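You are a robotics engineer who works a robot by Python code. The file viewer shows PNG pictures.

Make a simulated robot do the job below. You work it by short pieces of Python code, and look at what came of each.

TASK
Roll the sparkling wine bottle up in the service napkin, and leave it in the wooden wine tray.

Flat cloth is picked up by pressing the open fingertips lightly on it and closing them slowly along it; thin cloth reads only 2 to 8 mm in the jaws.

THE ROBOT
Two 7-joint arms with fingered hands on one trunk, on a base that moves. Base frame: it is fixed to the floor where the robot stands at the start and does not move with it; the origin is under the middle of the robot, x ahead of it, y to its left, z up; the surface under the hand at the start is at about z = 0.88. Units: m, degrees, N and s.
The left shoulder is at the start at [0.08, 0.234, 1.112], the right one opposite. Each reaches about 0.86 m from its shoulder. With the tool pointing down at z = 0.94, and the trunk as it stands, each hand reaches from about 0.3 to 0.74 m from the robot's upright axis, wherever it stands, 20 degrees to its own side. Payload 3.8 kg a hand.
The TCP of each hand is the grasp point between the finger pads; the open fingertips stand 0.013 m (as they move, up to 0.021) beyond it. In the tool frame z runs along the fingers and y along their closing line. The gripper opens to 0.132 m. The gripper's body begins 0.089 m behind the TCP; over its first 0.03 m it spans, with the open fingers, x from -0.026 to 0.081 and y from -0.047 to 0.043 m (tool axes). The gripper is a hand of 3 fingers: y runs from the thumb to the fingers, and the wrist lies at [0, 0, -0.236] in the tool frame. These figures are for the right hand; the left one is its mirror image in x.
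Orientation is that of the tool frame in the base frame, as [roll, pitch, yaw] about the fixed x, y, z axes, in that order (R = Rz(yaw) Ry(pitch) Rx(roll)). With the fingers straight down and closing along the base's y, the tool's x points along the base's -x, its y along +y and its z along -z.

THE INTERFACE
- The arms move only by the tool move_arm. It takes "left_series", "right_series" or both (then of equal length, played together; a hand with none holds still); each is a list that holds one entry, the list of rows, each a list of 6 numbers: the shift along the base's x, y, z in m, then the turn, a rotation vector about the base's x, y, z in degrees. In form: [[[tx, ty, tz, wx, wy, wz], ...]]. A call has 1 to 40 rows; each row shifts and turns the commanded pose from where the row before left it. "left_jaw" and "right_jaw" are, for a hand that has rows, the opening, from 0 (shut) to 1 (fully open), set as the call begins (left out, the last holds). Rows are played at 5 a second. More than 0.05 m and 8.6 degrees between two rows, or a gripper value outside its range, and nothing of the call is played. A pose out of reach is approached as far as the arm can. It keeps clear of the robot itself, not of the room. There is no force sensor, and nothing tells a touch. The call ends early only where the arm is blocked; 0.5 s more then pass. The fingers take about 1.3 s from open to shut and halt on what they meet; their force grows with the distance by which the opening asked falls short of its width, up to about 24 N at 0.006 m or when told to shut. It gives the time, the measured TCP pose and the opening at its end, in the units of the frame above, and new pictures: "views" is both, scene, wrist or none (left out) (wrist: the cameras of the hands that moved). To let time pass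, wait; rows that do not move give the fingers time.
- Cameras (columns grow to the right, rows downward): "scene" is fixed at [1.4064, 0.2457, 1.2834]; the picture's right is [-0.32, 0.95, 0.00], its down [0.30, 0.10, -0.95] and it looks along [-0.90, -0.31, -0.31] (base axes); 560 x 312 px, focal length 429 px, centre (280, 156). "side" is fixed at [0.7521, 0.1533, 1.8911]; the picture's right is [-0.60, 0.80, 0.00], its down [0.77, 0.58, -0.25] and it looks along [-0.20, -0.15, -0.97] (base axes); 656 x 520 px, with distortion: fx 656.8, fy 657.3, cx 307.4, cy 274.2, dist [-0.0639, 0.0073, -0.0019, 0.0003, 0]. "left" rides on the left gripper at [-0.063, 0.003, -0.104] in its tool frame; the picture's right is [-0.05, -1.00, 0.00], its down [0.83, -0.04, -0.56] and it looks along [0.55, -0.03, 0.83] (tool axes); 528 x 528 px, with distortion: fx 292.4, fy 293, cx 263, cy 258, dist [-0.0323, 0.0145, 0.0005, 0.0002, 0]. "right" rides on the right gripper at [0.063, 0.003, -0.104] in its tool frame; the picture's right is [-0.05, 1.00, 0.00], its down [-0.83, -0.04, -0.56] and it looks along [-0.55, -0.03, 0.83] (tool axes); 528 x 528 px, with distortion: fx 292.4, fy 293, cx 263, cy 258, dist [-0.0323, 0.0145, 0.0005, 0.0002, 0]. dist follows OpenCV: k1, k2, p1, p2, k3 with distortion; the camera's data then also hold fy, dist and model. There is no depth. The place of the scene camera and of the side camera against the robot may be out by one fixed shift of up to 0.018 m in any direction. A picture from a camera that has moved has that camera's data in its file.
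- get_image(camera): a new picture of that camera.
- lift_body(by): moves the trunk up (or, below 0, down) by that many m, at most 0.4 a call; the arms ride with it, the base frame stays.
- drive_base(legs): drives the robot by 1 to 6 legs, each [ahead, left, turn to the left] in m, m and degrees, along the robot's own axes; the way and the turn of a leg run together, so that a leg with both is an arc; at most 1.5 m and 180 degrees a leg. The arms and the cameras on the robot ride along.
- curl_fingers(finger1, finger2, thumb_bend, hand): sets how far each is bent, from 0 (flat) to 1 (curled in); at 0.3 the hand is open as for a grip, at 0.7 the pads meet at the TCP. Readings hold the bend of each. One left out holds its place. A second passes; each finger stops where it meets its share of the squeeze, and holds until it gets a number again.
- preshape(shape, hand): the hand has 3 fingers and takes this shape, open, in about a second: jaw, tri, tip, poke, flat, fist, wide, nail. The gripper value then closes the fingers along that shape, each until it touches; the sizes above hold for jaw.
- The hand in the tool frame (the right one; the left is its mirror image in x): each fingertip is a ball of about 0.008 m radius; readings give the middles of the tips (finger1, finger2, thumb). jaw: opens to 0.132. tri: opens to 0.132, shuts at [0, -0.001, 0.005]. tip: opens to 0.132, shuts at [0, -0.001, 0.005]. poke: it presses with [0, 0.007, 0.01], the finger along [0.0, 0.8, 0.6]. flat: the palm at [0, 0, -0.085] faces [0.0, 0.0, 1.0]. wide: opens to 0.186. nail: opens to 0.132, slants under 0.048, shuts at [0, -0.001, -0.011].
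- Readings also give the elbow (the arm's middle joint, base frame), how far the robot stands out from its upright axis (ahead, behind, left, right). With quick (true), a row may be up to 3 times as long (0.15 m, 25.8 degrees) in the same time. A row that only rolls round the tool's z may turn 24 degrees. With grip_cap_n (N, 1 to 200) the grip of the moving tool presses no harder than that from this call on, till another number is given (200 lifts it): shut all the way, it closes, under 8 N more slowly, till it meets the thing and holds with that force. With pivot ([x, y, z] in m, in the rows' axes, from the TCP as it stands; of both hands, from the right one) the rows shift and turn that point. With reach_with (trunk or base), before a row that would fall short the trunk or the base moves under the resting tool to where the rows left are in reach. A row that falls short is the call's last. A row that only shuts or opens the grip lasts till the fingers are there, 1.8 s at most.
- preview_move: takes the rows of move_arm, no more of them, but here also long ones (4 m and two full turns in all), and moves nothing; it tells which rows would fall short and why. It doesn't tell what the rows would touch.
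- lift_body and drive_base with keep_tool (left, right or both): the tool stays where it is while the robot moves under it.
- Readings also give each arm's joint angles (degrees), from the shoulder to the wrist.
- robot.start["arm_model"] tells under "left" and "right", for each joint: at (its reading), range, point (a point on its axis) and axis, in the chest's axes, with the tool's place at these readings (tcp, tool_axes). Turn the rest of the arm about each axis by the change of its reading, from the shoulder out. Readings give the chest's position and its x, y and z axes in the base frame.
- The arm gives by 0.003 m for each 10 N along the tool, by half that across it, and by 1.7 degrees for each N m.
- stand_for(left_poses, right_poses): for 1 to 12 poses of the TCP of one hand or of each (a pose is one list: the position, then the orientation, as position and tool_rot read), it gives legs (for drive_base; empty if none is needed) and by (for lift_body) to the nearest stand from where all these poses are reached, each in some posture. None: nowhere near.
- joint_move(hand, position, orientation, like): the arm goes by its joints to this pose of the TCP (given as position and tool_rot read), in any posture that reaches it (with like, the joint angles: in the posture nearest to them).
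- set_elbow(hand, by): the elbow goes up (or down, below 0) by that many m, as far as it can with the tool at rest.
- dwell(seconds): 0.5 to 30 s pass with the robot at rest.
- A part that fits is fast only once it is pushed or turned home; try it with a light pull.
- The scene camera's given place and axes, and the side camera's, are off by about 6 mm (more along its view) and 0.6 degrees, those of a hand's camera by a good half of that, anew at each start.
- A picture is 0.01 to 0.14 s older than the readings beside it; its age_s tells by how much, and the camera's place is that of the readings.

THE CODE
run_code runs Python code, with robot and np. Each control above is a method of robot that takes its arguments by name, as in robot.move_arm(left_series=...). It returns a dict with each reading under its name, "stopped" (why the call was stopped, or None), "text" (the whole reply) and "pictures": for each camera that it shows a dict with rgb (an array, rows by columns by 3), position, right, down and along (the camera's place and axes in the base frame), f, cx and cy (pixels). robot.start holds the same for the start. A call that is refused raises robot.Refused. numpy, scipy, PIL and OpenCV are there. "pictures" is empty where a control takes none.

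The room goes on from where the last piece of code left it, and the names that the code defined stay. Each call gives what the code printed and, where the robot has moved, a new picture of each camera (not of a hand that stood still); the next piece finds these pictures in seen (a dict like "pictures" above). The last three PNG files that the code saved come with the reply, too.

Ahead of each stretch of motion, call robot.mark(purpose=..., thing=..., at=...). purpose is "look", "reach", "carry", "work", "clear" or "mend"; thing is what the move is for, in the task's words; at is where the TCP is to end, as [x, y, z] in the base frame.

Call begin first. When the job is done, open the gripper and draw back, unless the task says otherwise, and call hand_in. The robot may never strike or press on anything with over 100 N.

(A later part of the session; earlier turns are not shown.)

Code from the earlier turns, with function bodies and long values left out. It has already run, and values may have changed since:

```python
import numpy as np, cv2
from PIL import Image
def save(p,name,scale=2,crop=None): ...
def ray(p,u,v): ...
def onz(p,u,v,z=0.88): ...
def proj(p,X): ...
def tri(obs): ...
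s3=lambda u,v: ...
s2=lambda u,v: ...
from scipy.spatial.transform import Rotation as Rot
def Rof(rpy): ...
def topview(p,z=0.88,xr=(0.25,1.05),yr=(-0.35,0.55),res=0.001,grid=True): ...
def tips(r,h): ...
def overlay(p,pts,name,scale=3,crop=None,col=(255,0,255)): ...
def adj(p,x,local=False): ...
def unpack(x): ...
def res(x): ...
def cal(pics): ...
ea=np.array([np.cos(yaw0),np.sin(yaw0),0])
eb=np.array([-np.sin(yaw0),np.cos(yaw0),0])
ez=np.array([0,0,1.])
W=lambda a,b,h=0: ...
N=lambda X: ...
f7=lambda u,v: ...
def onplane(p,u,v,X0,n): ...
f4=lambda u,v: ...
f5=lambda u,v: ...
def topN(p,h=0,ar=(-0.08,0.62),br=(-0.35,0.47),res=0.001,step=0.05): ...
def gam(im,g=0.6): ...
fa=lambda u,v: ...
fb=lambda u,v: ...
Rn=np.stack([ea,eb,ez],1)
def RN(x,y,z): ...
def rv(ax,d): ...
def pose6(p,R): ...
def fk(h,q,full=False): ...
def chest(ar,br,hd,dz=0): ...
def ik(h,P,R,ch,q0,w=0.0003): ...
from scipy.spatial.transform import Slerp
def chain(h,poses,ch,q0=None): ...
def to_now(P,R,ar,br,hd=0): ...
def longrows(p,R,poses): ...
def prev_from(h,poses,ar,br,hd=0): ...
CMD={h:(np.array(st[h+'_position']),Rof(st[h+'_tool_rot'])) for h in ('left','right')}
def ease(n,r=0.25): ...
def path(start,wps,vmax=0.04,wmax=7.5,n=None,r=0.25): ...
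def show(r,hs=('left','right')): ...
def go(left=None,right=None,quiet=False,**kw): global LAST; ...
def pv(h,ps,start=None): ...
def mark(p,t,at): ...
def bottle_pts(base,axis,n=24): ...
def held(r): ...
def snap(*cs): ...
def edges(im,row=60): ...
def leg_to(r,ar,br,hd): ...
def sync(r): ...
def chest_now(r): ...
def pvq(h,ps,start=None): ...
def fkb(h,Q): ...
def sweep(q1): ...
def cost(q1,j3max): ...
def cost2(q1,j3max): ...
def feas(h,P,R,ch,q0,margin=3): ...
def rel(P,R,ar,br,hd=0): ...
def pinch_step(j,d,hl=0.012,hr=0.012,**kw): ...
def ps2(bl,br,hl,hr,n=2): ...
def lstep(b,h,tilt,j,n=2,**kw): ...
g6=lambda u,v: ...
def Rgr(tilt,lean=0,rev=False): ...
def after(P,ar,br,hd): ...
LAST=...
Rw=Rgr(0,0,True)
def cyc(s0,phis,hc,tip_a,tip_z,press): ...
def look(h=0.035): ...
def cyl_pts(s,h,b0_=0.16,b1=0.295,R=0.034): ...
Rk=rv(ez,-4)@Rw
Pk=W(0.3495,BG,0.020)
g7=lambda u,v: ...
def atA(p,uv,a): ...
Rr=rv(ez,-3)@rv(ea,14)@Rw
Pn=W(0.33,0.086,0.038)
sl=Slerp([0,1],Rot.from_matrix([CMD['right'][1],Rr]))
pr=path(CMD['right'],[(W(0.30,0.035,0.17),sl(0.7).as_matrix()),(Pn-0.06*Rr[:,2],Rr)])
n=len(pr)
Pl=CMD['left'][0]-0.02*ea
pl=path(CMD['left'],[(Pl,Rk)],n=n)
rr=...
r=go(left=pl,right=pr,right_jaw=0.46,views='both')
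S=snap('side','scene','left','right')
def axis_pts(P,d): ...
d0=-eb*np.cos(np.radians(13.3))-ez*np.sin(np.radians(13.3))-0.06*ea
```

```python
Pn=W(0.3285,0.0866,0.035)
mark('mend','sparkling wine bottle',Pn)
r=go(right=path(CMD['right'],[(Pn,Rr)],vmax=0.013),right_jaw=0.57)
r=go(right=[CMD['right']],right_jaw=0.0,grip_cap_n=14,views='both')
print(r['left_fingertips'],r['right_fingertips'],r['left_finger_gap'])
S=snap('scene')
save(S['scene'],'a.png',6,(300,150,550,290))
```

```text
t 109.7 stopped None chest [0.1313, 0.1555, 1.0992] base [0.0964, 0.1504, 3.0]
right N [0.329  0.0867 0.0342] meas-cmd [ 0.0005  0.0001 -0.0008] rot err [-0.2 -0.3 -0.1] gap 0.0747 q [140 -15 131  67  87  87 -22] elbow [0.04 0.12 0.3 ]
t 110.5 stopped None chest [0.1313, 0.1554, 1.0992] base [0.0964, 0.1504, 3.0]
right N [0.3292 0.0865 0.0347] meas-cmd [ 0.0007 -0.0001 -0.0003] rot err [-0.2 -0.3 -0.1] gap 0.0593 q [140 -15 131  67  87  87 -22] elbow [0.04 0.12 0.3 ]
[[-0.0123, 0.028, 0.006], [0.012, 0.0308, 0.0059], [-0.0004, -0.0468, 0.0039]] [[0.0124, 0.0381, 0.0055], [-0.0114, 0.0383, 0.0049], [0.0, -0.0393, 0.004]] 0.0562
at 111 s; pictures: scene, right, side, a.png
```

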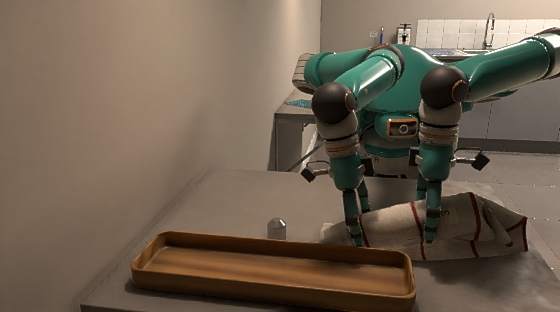

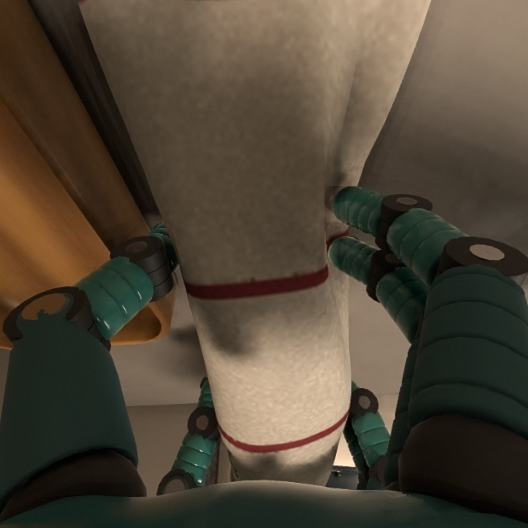

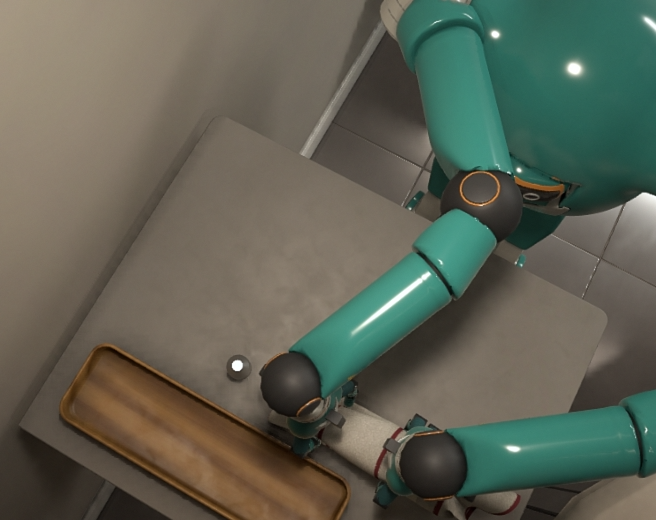

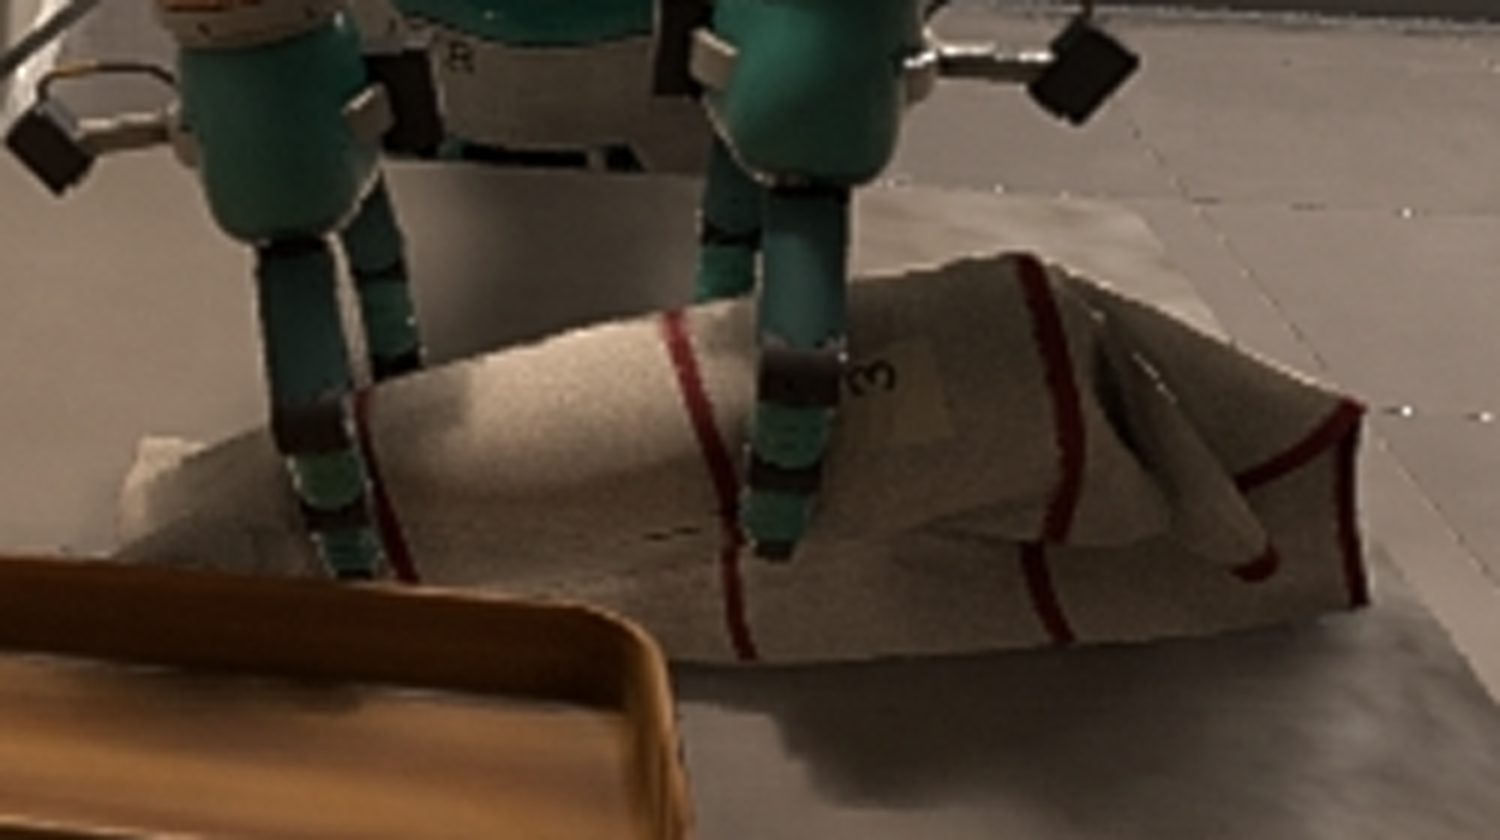

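```python
r=robot.dwell(seconds=1.0);LAST=r;show(r)
print(r['left_fingertips'],r['right_fingertips'])
S=snap('scene','right')
save(S['scene'],'a.png',6,(300,150,550,290));save(S['right'],'b.png',2)
```

```text
t 114.2 stopped None chest [0.1313, 0.1554, 1.0992] base [0.0964, 0.1504, 3.0]
left N [0.327  0.2038 0.0595] meas-cmd [ 0.0005  0.0008 -0.0005] rot err [-0.1  0.   0. ] gap 0.0546 q [ 130   43 -101   70  -65   80   50] elbow [0.13 0.43 0.33]
right N [0.3289 0.0853 0.0348] meas-cmd [ 0.0004 -0.0013 -0.0002] rot err [-0.3 -0.3  0.1] gap 0.0311 q [140 -15 131  67  87  87 -22] elbow [0.04 0.12 0.3 ]
[[-0.0123, 0.028, 0.006], [0.0118, 0.0304, 0.0055], [-0.0004, -0.0449, 0.0043]] [[0.012, 0.0208, 0.0053], [-0.0122, 0.0274, 0.0057], [0.0001, -0.025, 0.0042]]
at 114 s; pictures: scene, right, side, a.png, b.png
```

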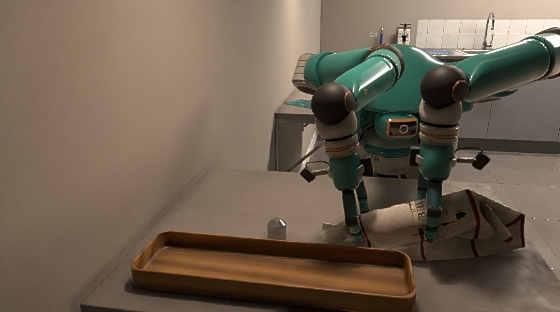

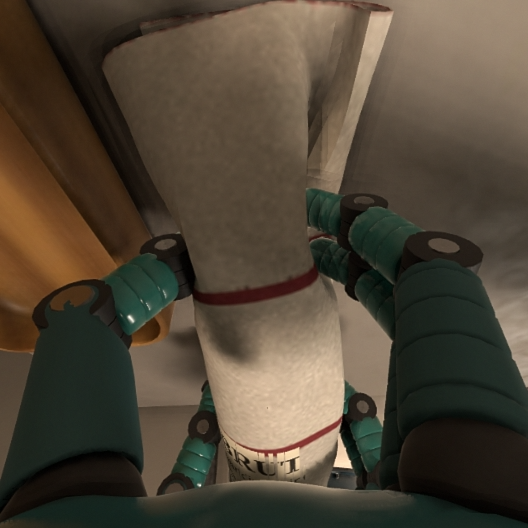

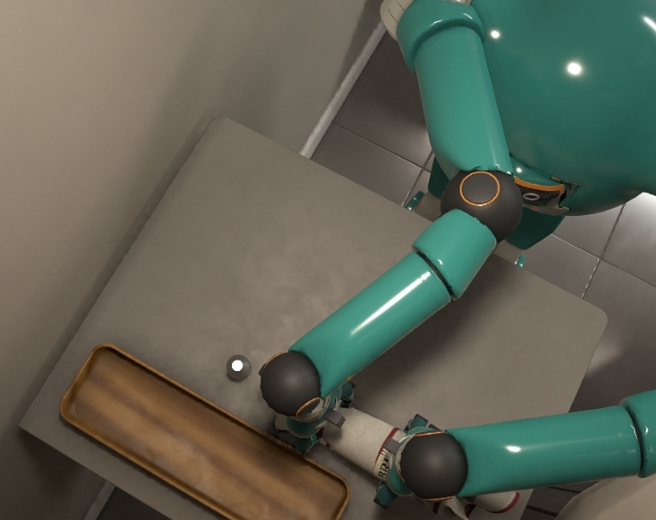

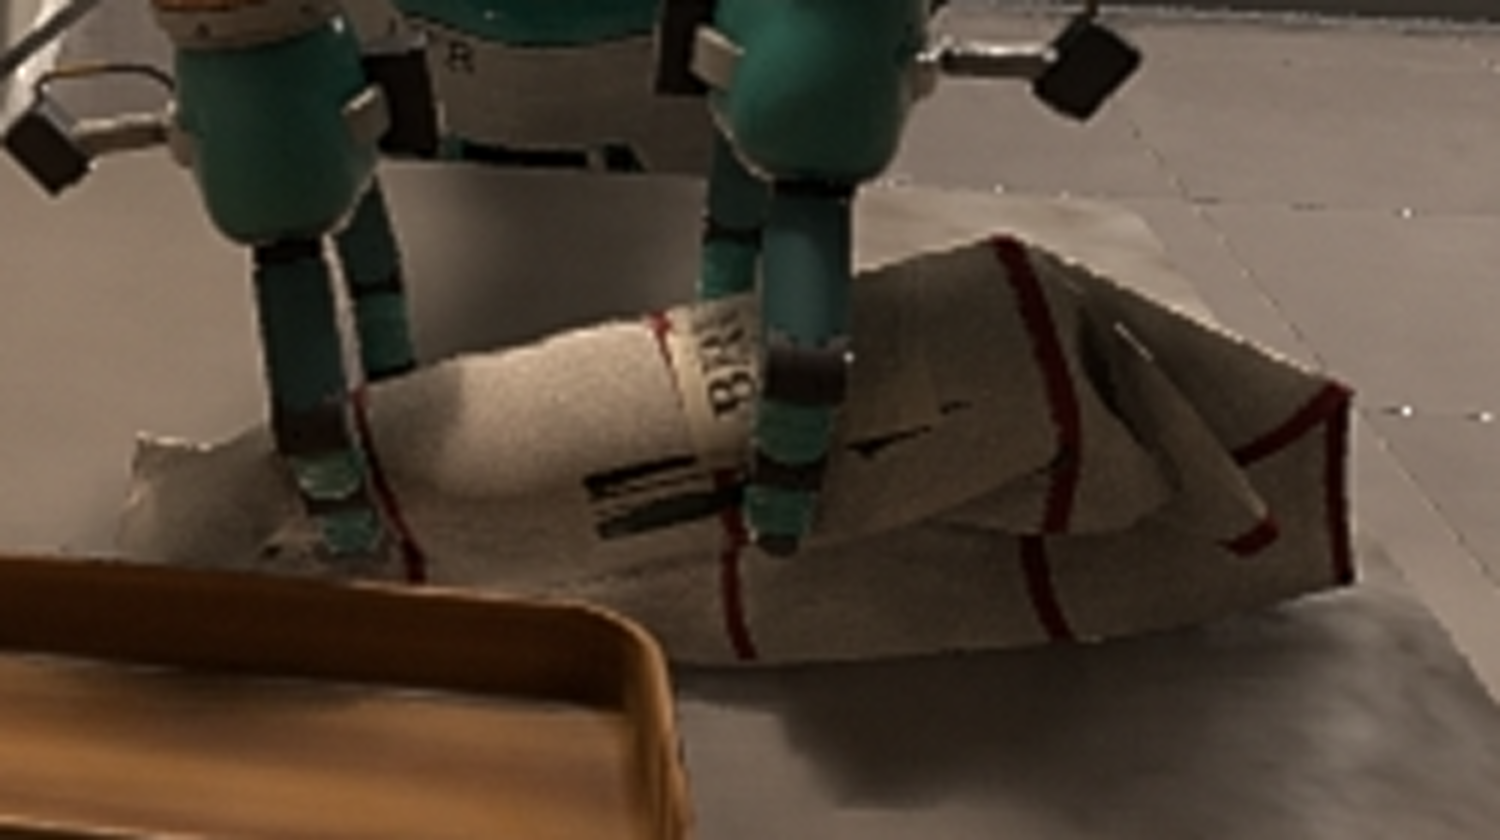

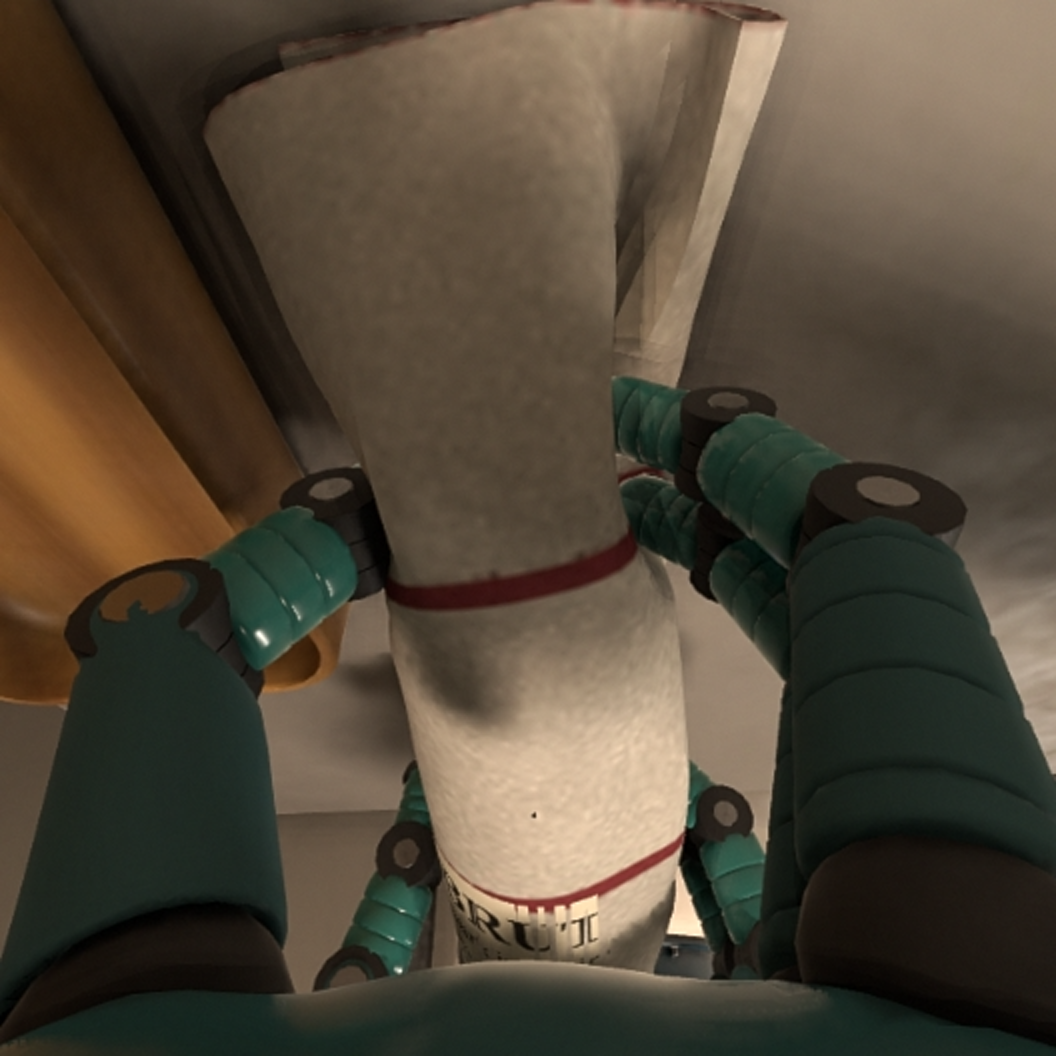

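```python
for nm,uv in dict(s1top=(362,392),sh=(600,322),s2top=(657,315),mid=(900,262),s3top=(1003,238)).items(): print(nm,atA(S['scene'],g7(*uv),0.335))
print(N(tips(r,'right')),N(tips(r,'left')))
def axis_d(sl_,ya): return -eb*np.cos(np.radians(sl_))-ez*np.sin(np.radians(sl_))+ya*ea
S=snap('scene','right','left','side')
overlay(S['scene'],axis_pts(W(0.335,0.200,0.067),axis_d(18,-0.06)),'a.png',6,(300,150,550,290))
overlay(S['right'],axis_pts(W(0.335,0.200,0.067),axis_d(18,-0.06)),'b.png',2);
```

```text
s1top [0.335  0.0859 0.0659]
sh [0.335  0.1523 0.094 ]
s2top [0.335  0.1679 0.0975]
mid [0.335  0.2319 0.1188]
s3top [0.335 0.258 0.128]
[[0.3077 0.0759 0.0267]
 [0.3022 0.0998 0.032 ]
 [0.3539 0.0849 0.0308]] [[0.2999 0.218  0.0535]
 [0.2958 0.1941 0.054 ]
 [0.3718 0.2011 0.0552]]
at 117 s; pictures: a.png, b.png
```

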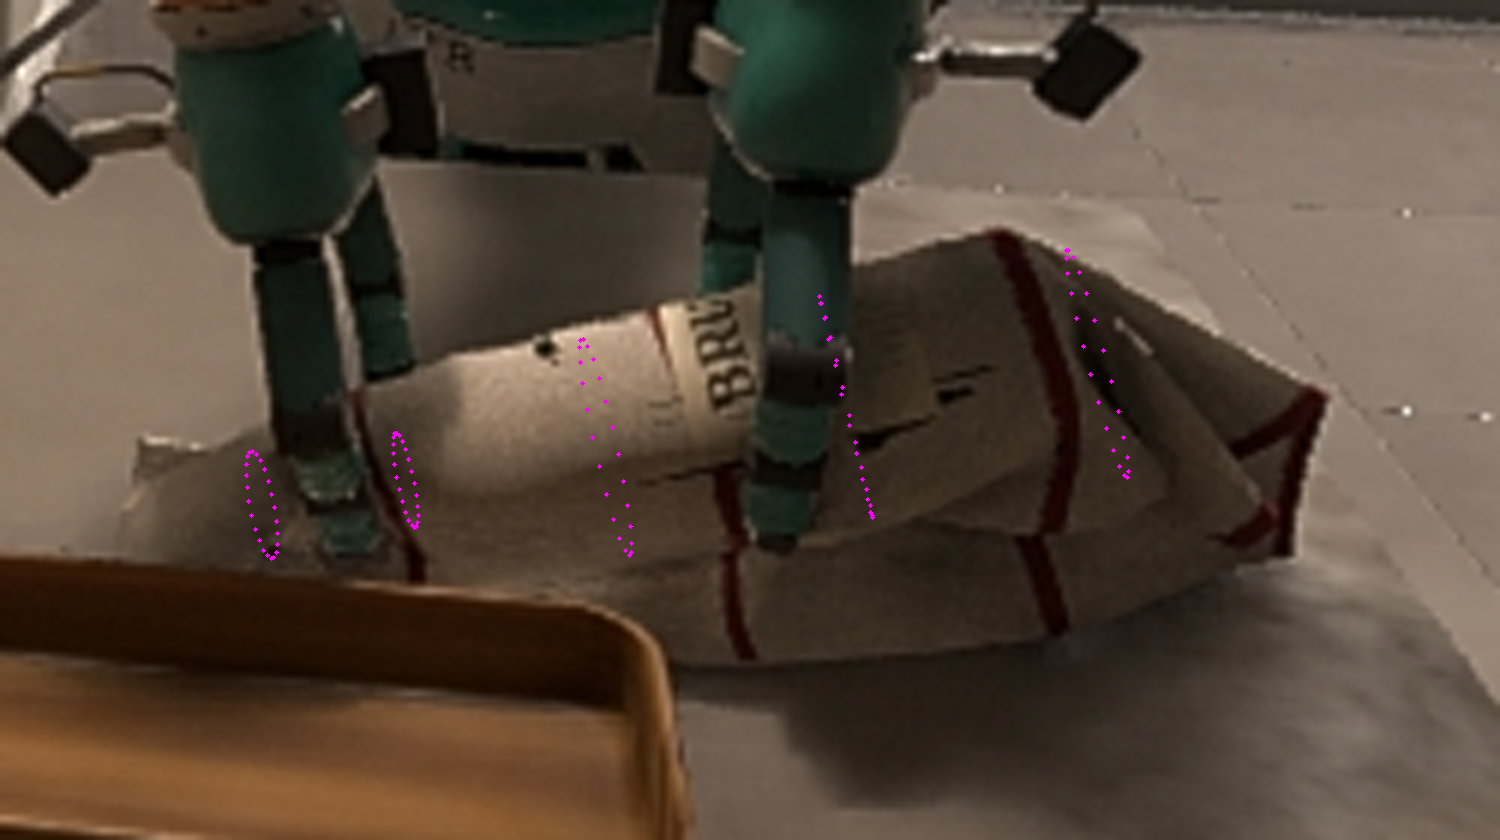

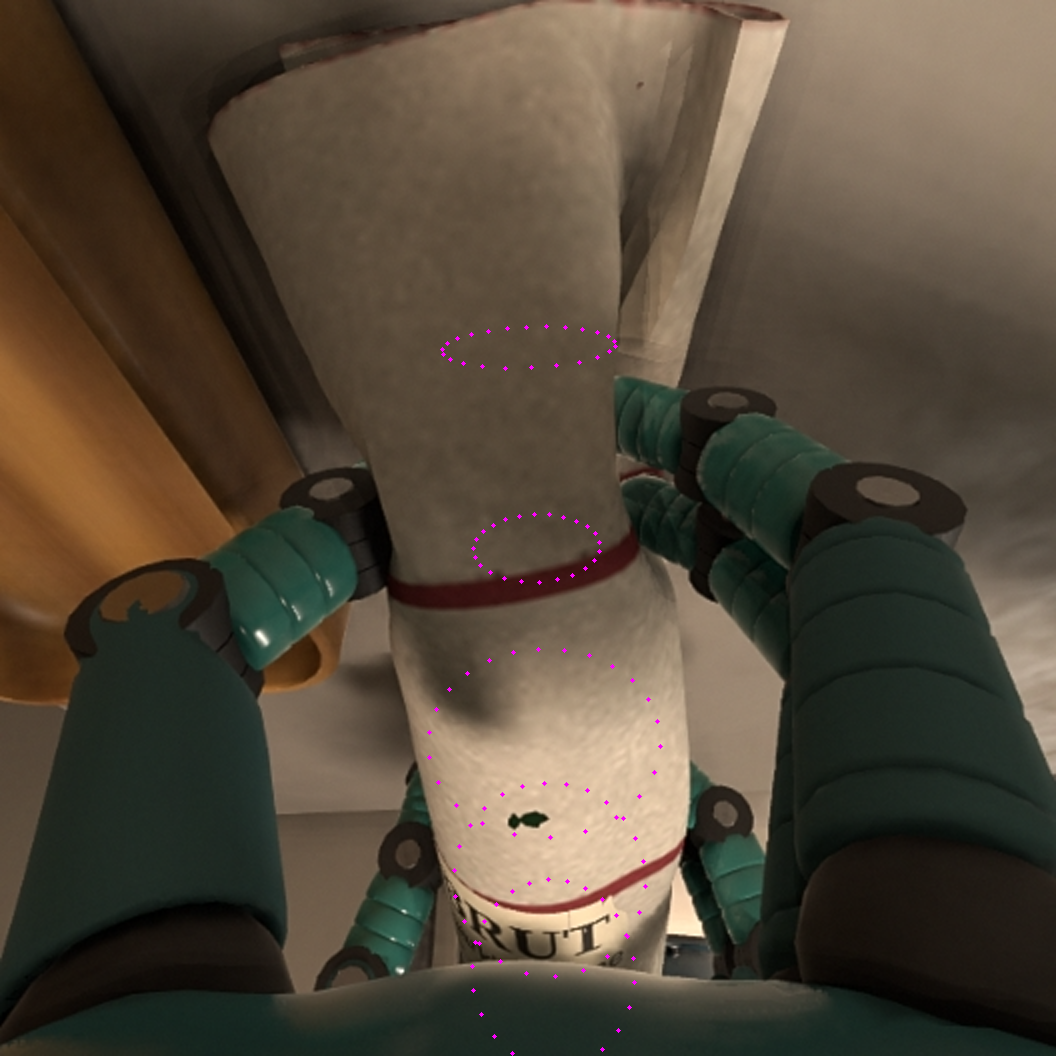

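```python
Rr2=rv(ez,-3)@rv(ea,7)@Rw
Pn2=W(0.3285,0.0795,0.075)
mark('carry','sparkling wine bottle',W(0.45,-0.02,0.028))
r=go(right=path(CMD['right'],[(Pn2,Rr2)],n=7),views='both')
show(r,['left']);print(r['left_fingertips'],r['right_fingertips'])
S=snap('scene','left')
save(S['scene'],'a.png',6,(300,150,550,290));Image.fromarray(S['left']['rgb']).save('b.png')
```

```text
t 118.9 stopped None chest [0.1315, 0.1553, 1.0992] base [0.0964, 0.1504, 3.0]
right N [0.3285 0.079  0.0734] meas-cmd [-0.     -0.0005 -0.0016] rot err [ 0.3 -0.1  0.3] gap 0.0296 q [142 -15 127  63  82  91 -17] elbow [0.04 0.12 0.31]
t 118.9 stopped None chest [0.1315, 0.1553, 1.0992] base [0.0964, 0.1504, 3.0]
left N [0.3275 0.2022 0.0605] meas-cmd [ 0.001  -0.0008  0.0005] rot err [-0.4 -0.2  0.2] gap 0.0492 q [ 130   43 -100   70  -64   80   50] elbow [0.13 0.43 0.33]
[[-0.0124, 0.0271, 0.0061], [0.0124, 0.0281, 0.0065], [-0.0002, -0.0398, 0.0036]] [[0.0124, 0.022, 0.0061], [-0.0119, 0.025, 0.0048], [0.0001, -0.0241, 0.0034]]
at 119 s; pictures: scene, right, left, side, a.png, b.png
```

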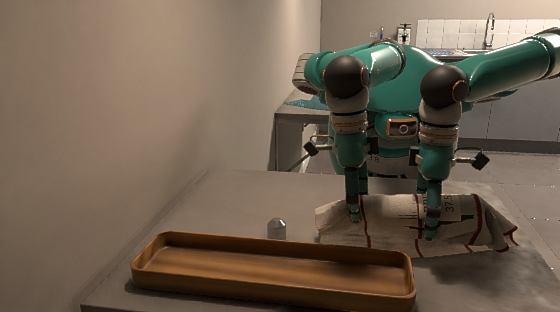

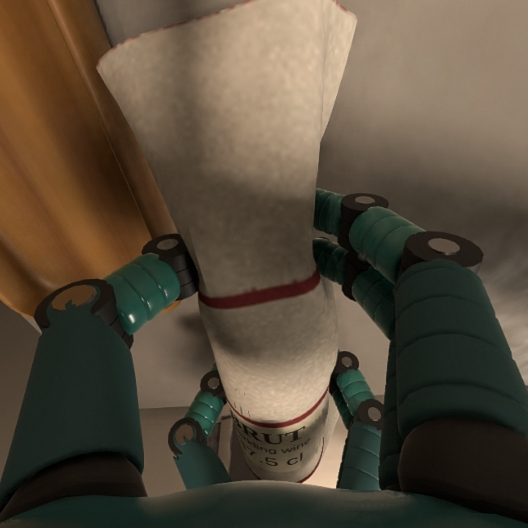

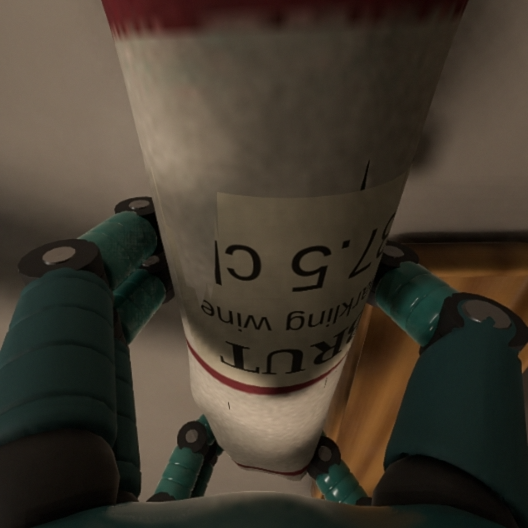

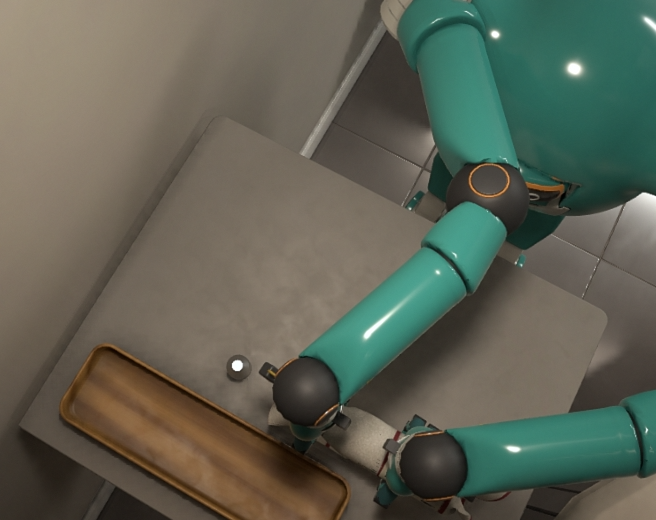

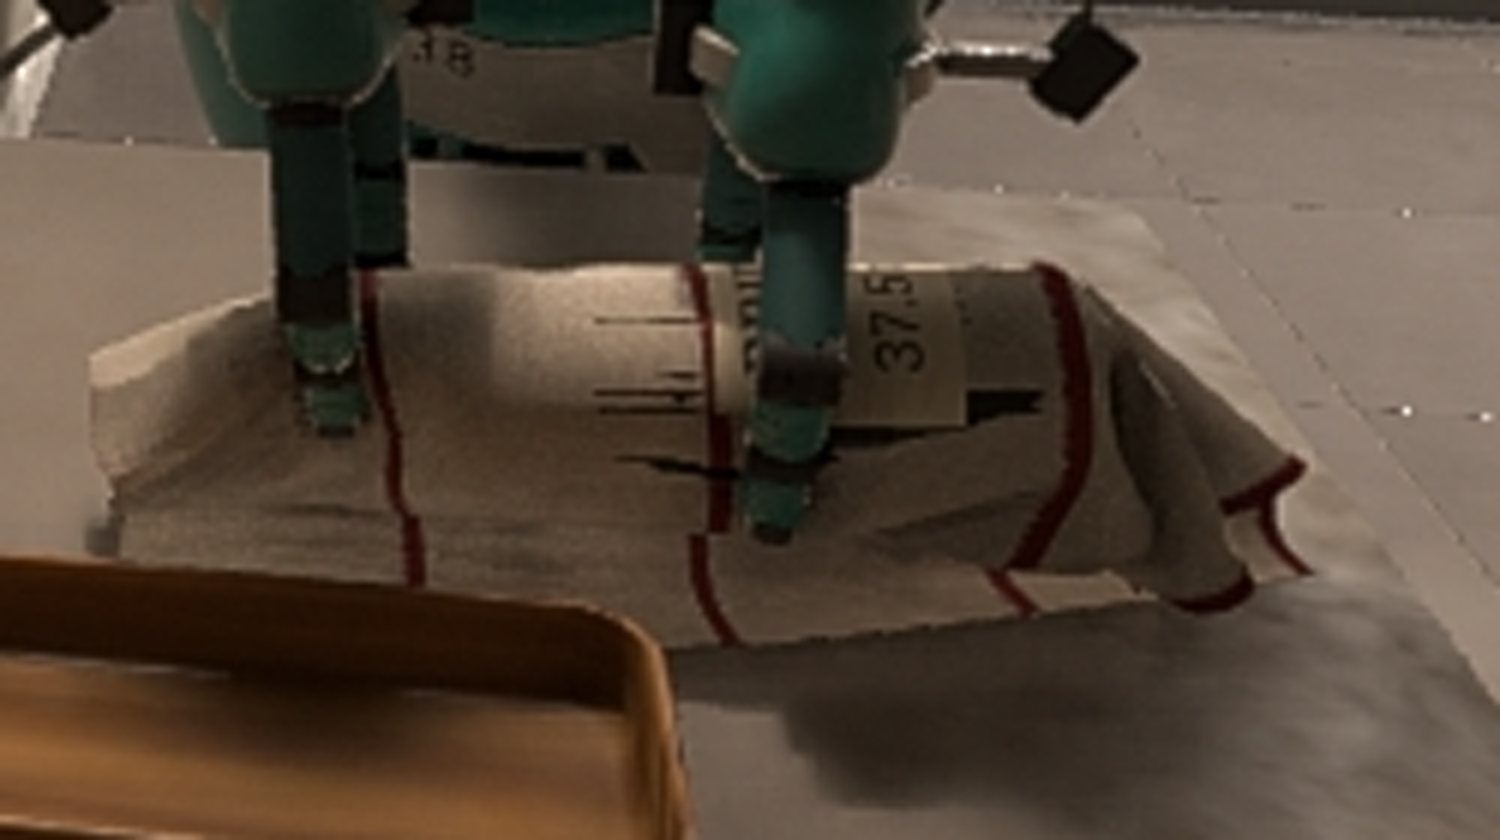

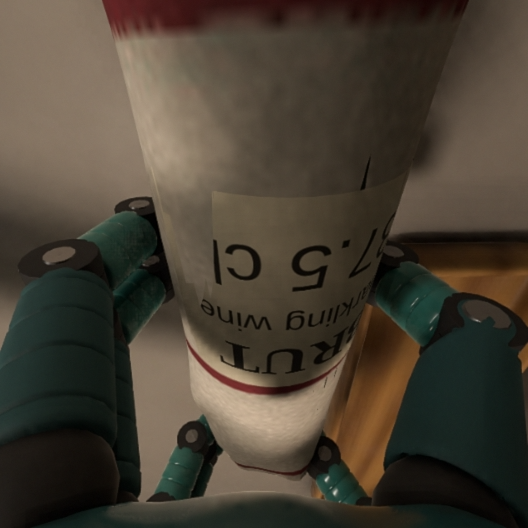

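```python
CC=W(0.333,0.203,0.079)
def rigid(poses0,C0_,wps,n=None,**kw):
    pc=path((C0_,np.eye(3)),wps,n=n,**kw)
    return {h:[(c+Q@(P-C0_),Q@R) for c,Q in pc] for h,(P,R) in poses0.items()},pc[-1][0]
A3,B3,H3=-0.242,0.055,-9
mv,C1=rigid(CMD,CC,[(W(0.336,0.202,0.115),rv(ez,1)@rv(ea,-1.5)),(W(0.36,0.195,0.142),rv(ez,5)@rv(ea,-2.5)@rv(eb,-5))],vmax=0.012)
# final poses as seen from the planned stand
Qf=rv(eb,-9)@rv(ez,3)@rv(ea,-2.5);Cf=W(0.453,-0.025,0.043);Qo=rv(eb,-14)@rv(ez,3)@rv(ea,-2.5);Co=W(0.472,-0.025,0.12)
fin={h:[rel(c+Q@(P-CC),Q@R,A3,B3,H3) for c,Q in ((Co,Qo),(Cf,Qf))] for h,(P,R) in CMD.items()}
rr=robot.preview_move(left_series=[longrows(*CMD['left'],mv['left']+fin['left'])],right_series=[longrows(*CMD['right'],mv['right']+fin['right'])]);print(len(mv['left']),rr['text'])
mark('carry','sparkling wine bottle',W(0.447,-0.025,0.025))
r=go(**mv,views='both');CC=C1
print(r['left_fingertips'],r['right_fingertips'])
save(r['pictures']['scene'],'a.png',6,(300,130,550,290))
```

```text
8 right hand would fall short: row 9 (row 9: the arm is stretched; short by 0.007 m and 1.0 degrees; another posture of the arm reaches the last pose; with reach_with the robot looks for a place from which the rows are in reach)
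left fingertips at the last pose, as now bent (base frame): [[0.764, 0.222, 0.892], [0.768, 0.198, 0.893], [0.827, 0.222, 0.906]]
right fingertips at the last pose, as now bent (base frame): [[0.804, 0.081, 0.914], [0.792, 0.103, 0.915], [0.846, 0.102, 0.924]]
t 123.8 stopped None chest [0.1315, 0.1554, 1.0991] base [0.0964, 0.1504, 3.0]
left N [0.356  0.1953 0.1209] meas-cmd [ 0.0007  0.0016 -0.0016] rot err [-0.1  0.1  0.4] gap 0.0458 q [134  42 -99  63 -65  83  52] elbow [0.12 0.41 0.36]
right N [0.3674 0.0691 0.1434] meas-cmd [ 0.0007 -0.0025  0.0004] rot err [-0.2  0.2  0.4] gap 0.0313 q [143  -7 122  47  79  94 -15] elbow [0.05 0.09 0.33]
[[-0.012, 0.0258, 0.0055], [0.0122, 0.0258, 0.0054], [0.0003, -0.0385, 0.0029]] [[0.0114, 0.0209, 0.0055], [-0.0121, 0.0285, 0.0063], [-0.0003, -0.0252, 0.0032]]
at 124 s; pictures: scene, right, left, side, a.png
```

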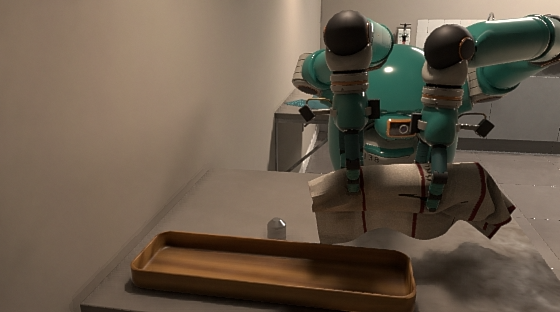

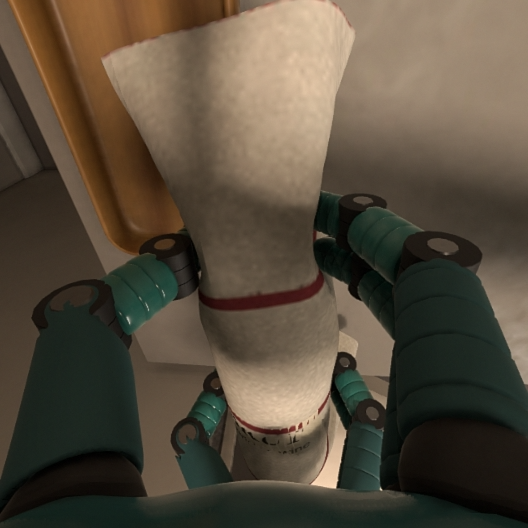

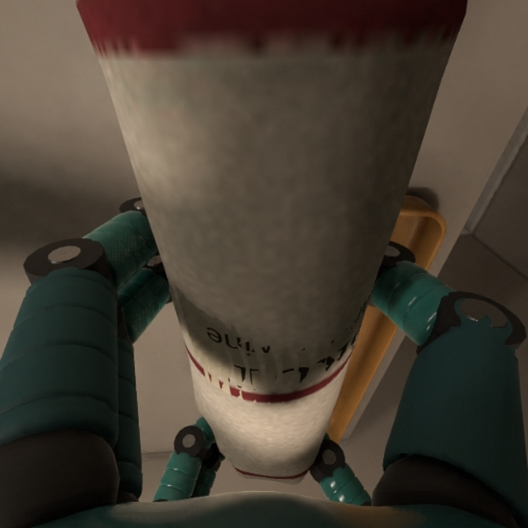

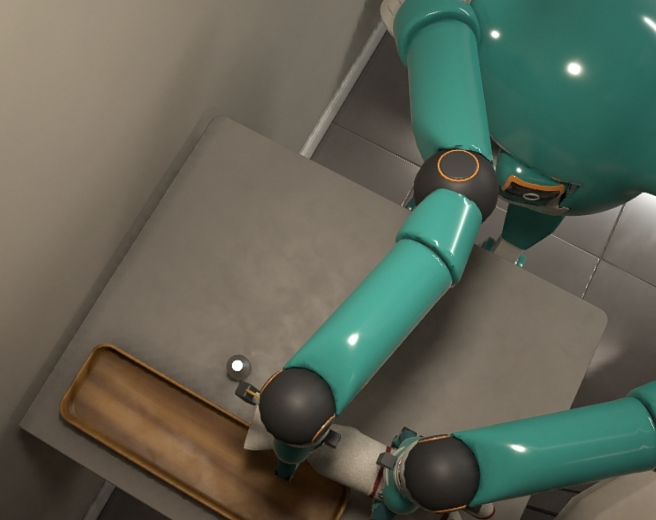

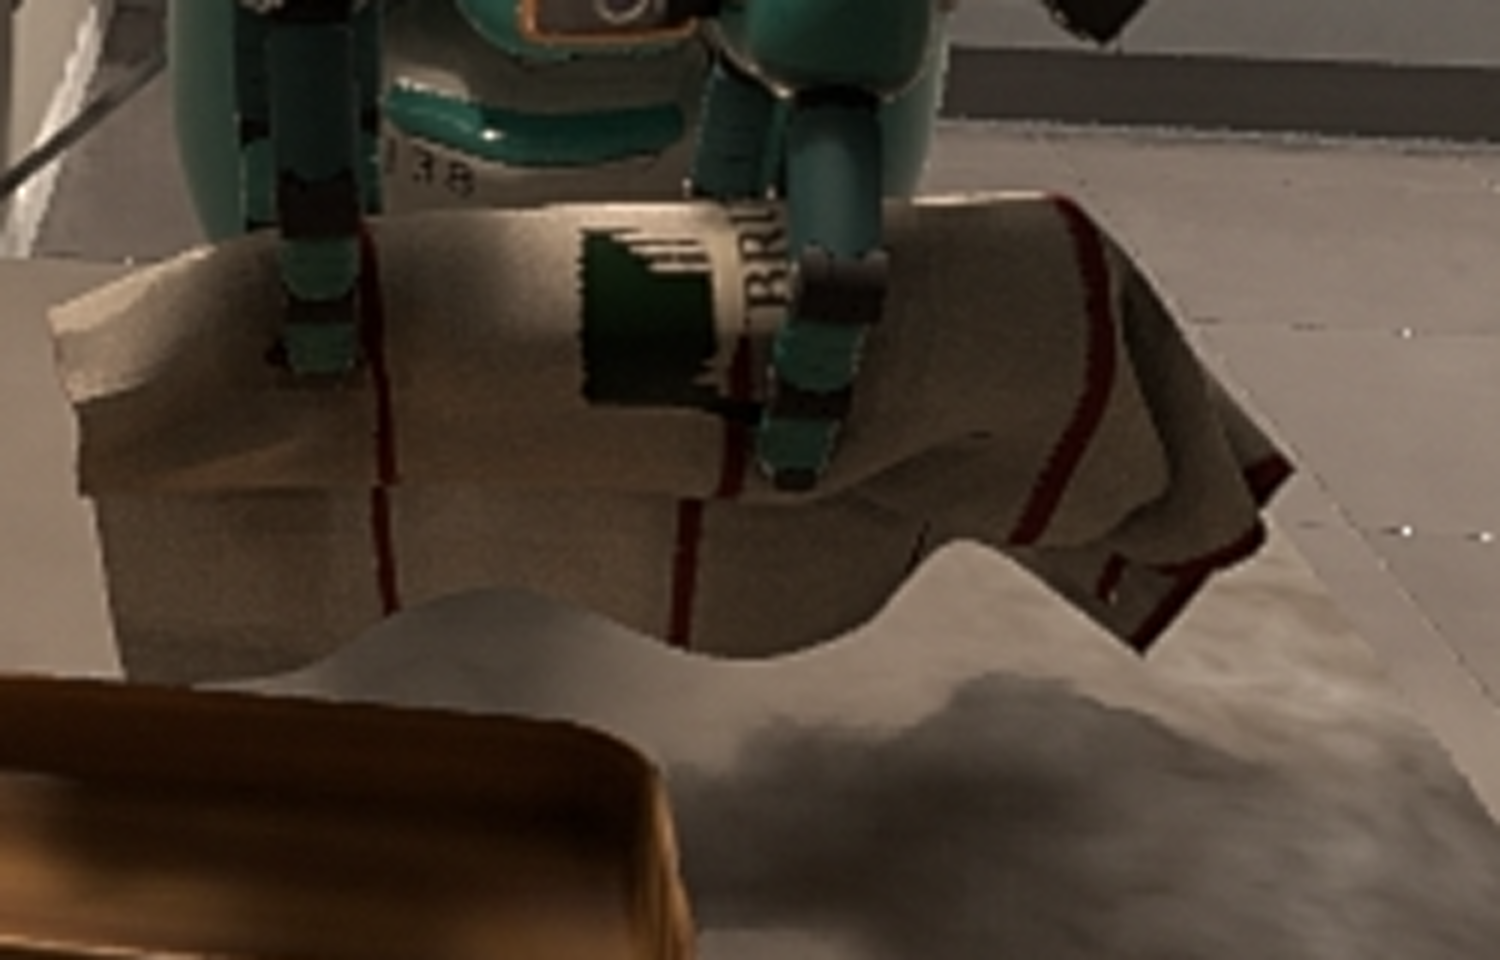

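```python
print([np.round(atA(cal(seen)['scene'],g6(*uv),0.35),3) for uv in [(125,685),(740,660),(1140,655)]])
mv,C1=rigid(CMD,CC,[(CC+0.016*ez+0.006*ea,rv(ea,-3)@rv(eb,-3))],n=4)
r=go(**mv);CC=C1
Rl0=CMD['left'][1];off=Rl0.T@(CC-CMD['left'][0]);old=dict(CMD);meas={h:(np.array(r[h+'_position']),Rof(r[h+'_tool_rot'])) for h in CMD}
xb,yb,tb=r['robot x, y, heading']
leg=leg_to(LAST,-0.24,0.052,-8);print(leg)
r=robot.drive_base(legs=[leg]);LAST=r
x,y,th=r['robot x, y, heading'];print(N([x,y,0.88]),th-7.8,r['stopped'])
Qb=rv(ez,th-tb);T_=lambda P:np.array([x,y,0])+Qb@(P-np.array([xb,yb,0]))
for h in CMD: CMD[h]=(T_(old[h][0]),Qb@old[h][1])
CC=T_(CC);show(r);print(N(CC),r['left_fingertips'],r['right_fingertips'])
save(r['pictures']['scene'],'a.png',5,(190,120,500,300))
```

```text
[array([0.35 , 0.018, 0.009]), array([0.35 , 0.195, 0.035]), array([0.35 , 0.301, 0.047])]
t 127.6 stopped None chest [0.1315, 0.1555, 1.0992] base [0.0964, 0.1504, 3.0]
left N [0.363  0.1942 0.1371] meas-cmd [ 0.0007  0.0015 -0.0013] rot err [-0.2  0.1 -0. ] gap 0.0453 q [135  45 -98  65 -65  80  52] elbow [0.12 0.43 0.36]
right N [0.3732 0.0716 0.1653] meas-cmd [ 0.0006 -0.0002 -0.0005] rot err [-0.1  0.1  0.3] gap 0.0318 q [144  -8 120  46  78  93 -13] elbow [0.05 0.09 0.34]
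[0.04763387263460161, -0.1125647245202905, -3.2]
[-0.2357  0.0519  0.    ] -7.8999999999999995 None
t 129.9 stopped None chest [0.1807, 0.0424, 1.0993] base [0.151, 0.0395, -0.1]
left N [0.3974 0.0436 0.1391] meas-cmd [-0.0043  0.0026  0.0007] rot err [-0.1  0.  -0.1] gap 0.045 q [135  45 -98  65 -65  80  52] elbow [0.17 0.29 0.36]
right N [ 0.4016 -0.0799  0.1665] meas-cmd [-0.0039  0.0004  0.0007] rot err [-0.2  0.1  0.2] gap 0.032 q [144  -8 120  46  78  93 -13] elbow [ 0.08 -0.04  0.34]
[0.4055 0.043  0.158 ] [[-0.012, 0.0258, 0.0055], [0.0118, 0.0256, 0.0061], [0.0003, -0.0385, 0.0029]] [[0.0117, 0.0209, 0.0057], [-0.0118, 0.0304, 0.006], [0.0002, -0.0259, 0.004]]
at 130 s; pictures: scene, right, left, side, a.png
```

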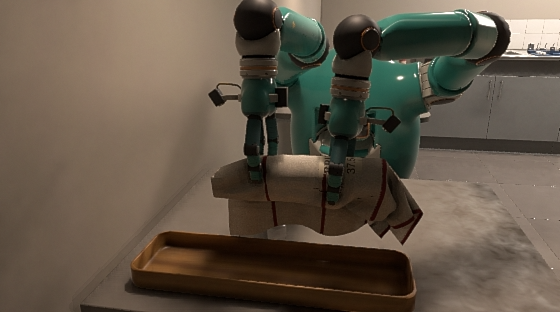

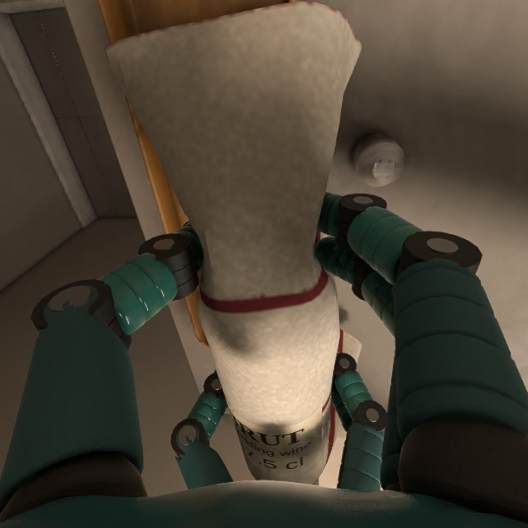

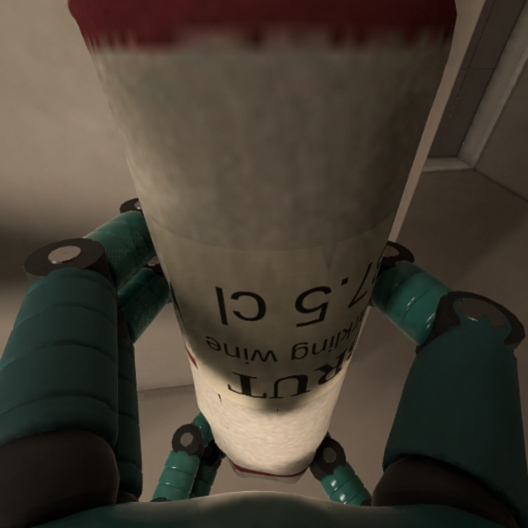

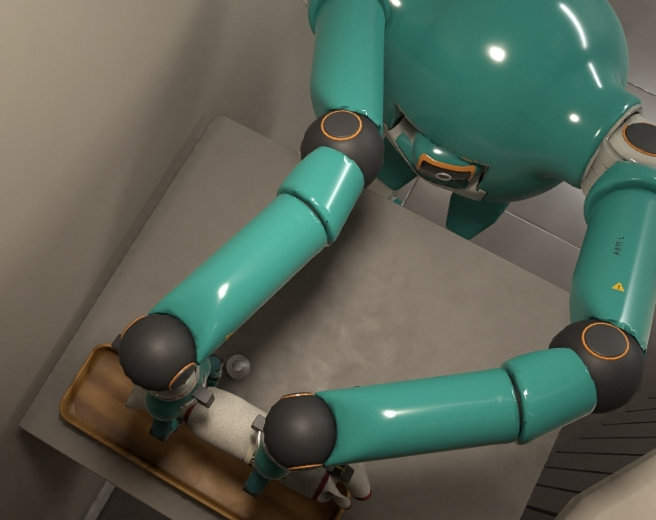

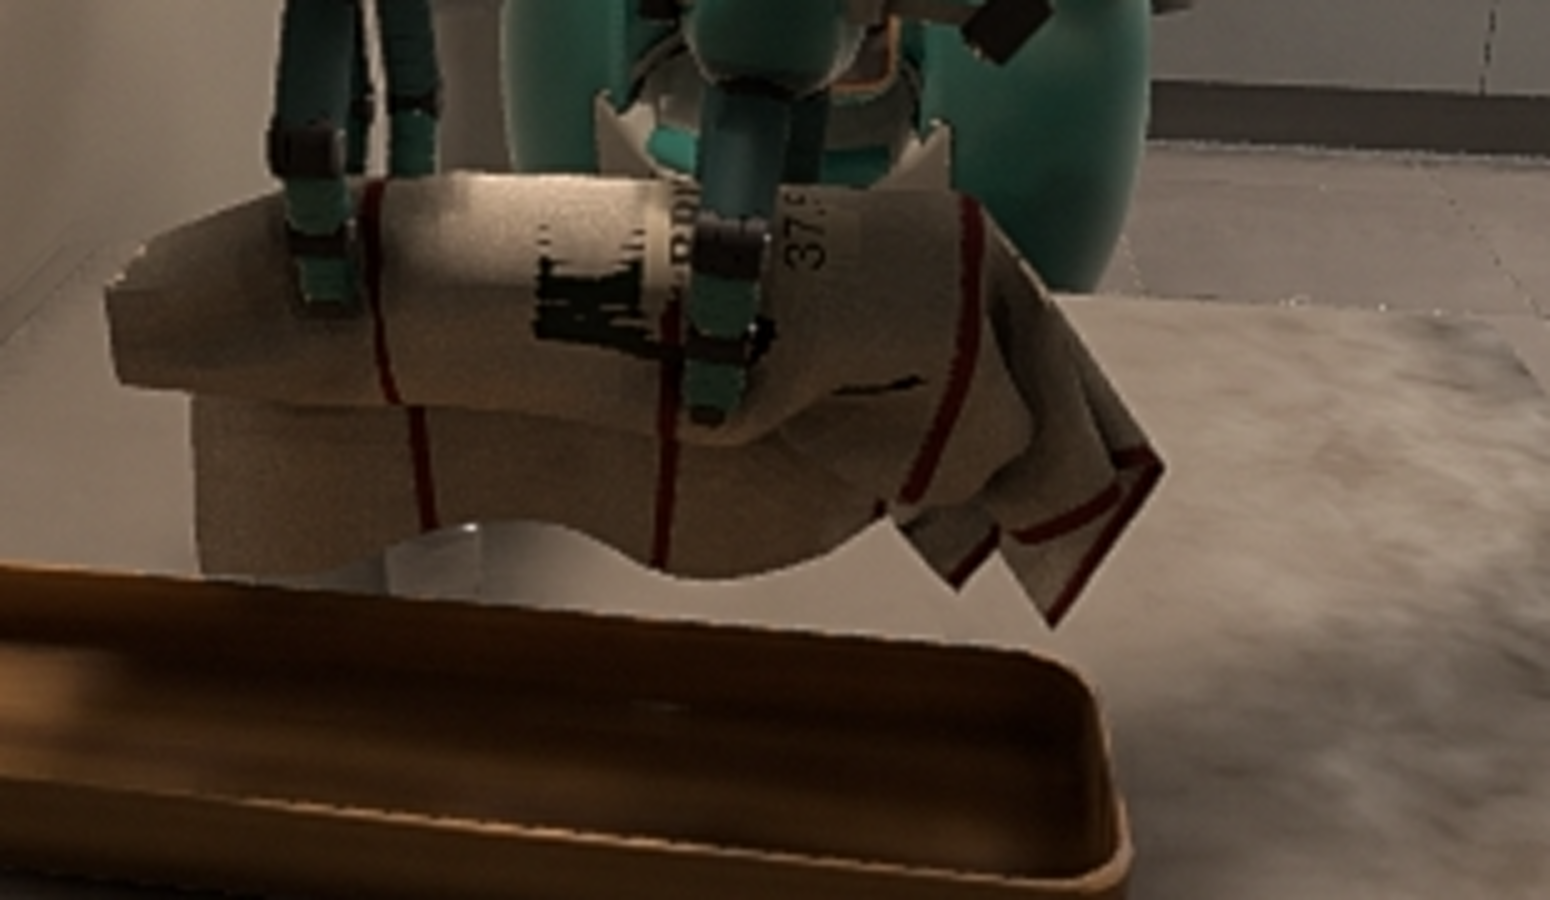

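```python
d_=np.mean([np.array(LAST[h+'_position'])-CMD[h][0] for h in CMD],0)
for h in CMD: CMD[h]=(CMD[h][0]+d_,CMD[h][1])
CC=CMD['left'][0]+CMD['left'][1]@np.array([0,-0.006,-0.021]);print(N(CC))
def tau_now(): z=Rn.T@CMD['left'][1][:,2];return -np.degrees(np.arctan2(z[0],-z[2]))
t0_=tau_now();print(t0_)
def wp(a,b,h,t): return (W(a,b,h),rv(eb,t-tau_now()))
for over,to,tf in [(0.497,-22,-9),(0.497,-25,-11),(0.49,-24,-12)]:
    wps=[wp(0.455,0.003,0.171,to*0.7),wp(over,-0.022,0.137,to),wp(over-0.010,-0.029,0.10,to+2),wp(0.463,-0.03,0.064,tf-3),wp(0.456,-0.03,0.042,tf)]
    mv,_=rigid(CMD,CC,wps,vmax=0.014)
    rr=robot.preview_move(left_series=[longrows(*CMD['left'],mv['left'])],right_series=[longrows(*CMD['right'],mv['right'])]);print(over,to,tf,len(mv['left']),rr['text'].split('\n')[0][:200])
    if 'every' in rr['text']: break
```

```text
[0.4007 0.0443 0.1606]
-7.947394776668058
0.497 -22 -9 23 every row is in reach
at 133 s; pictures: scene, side
```

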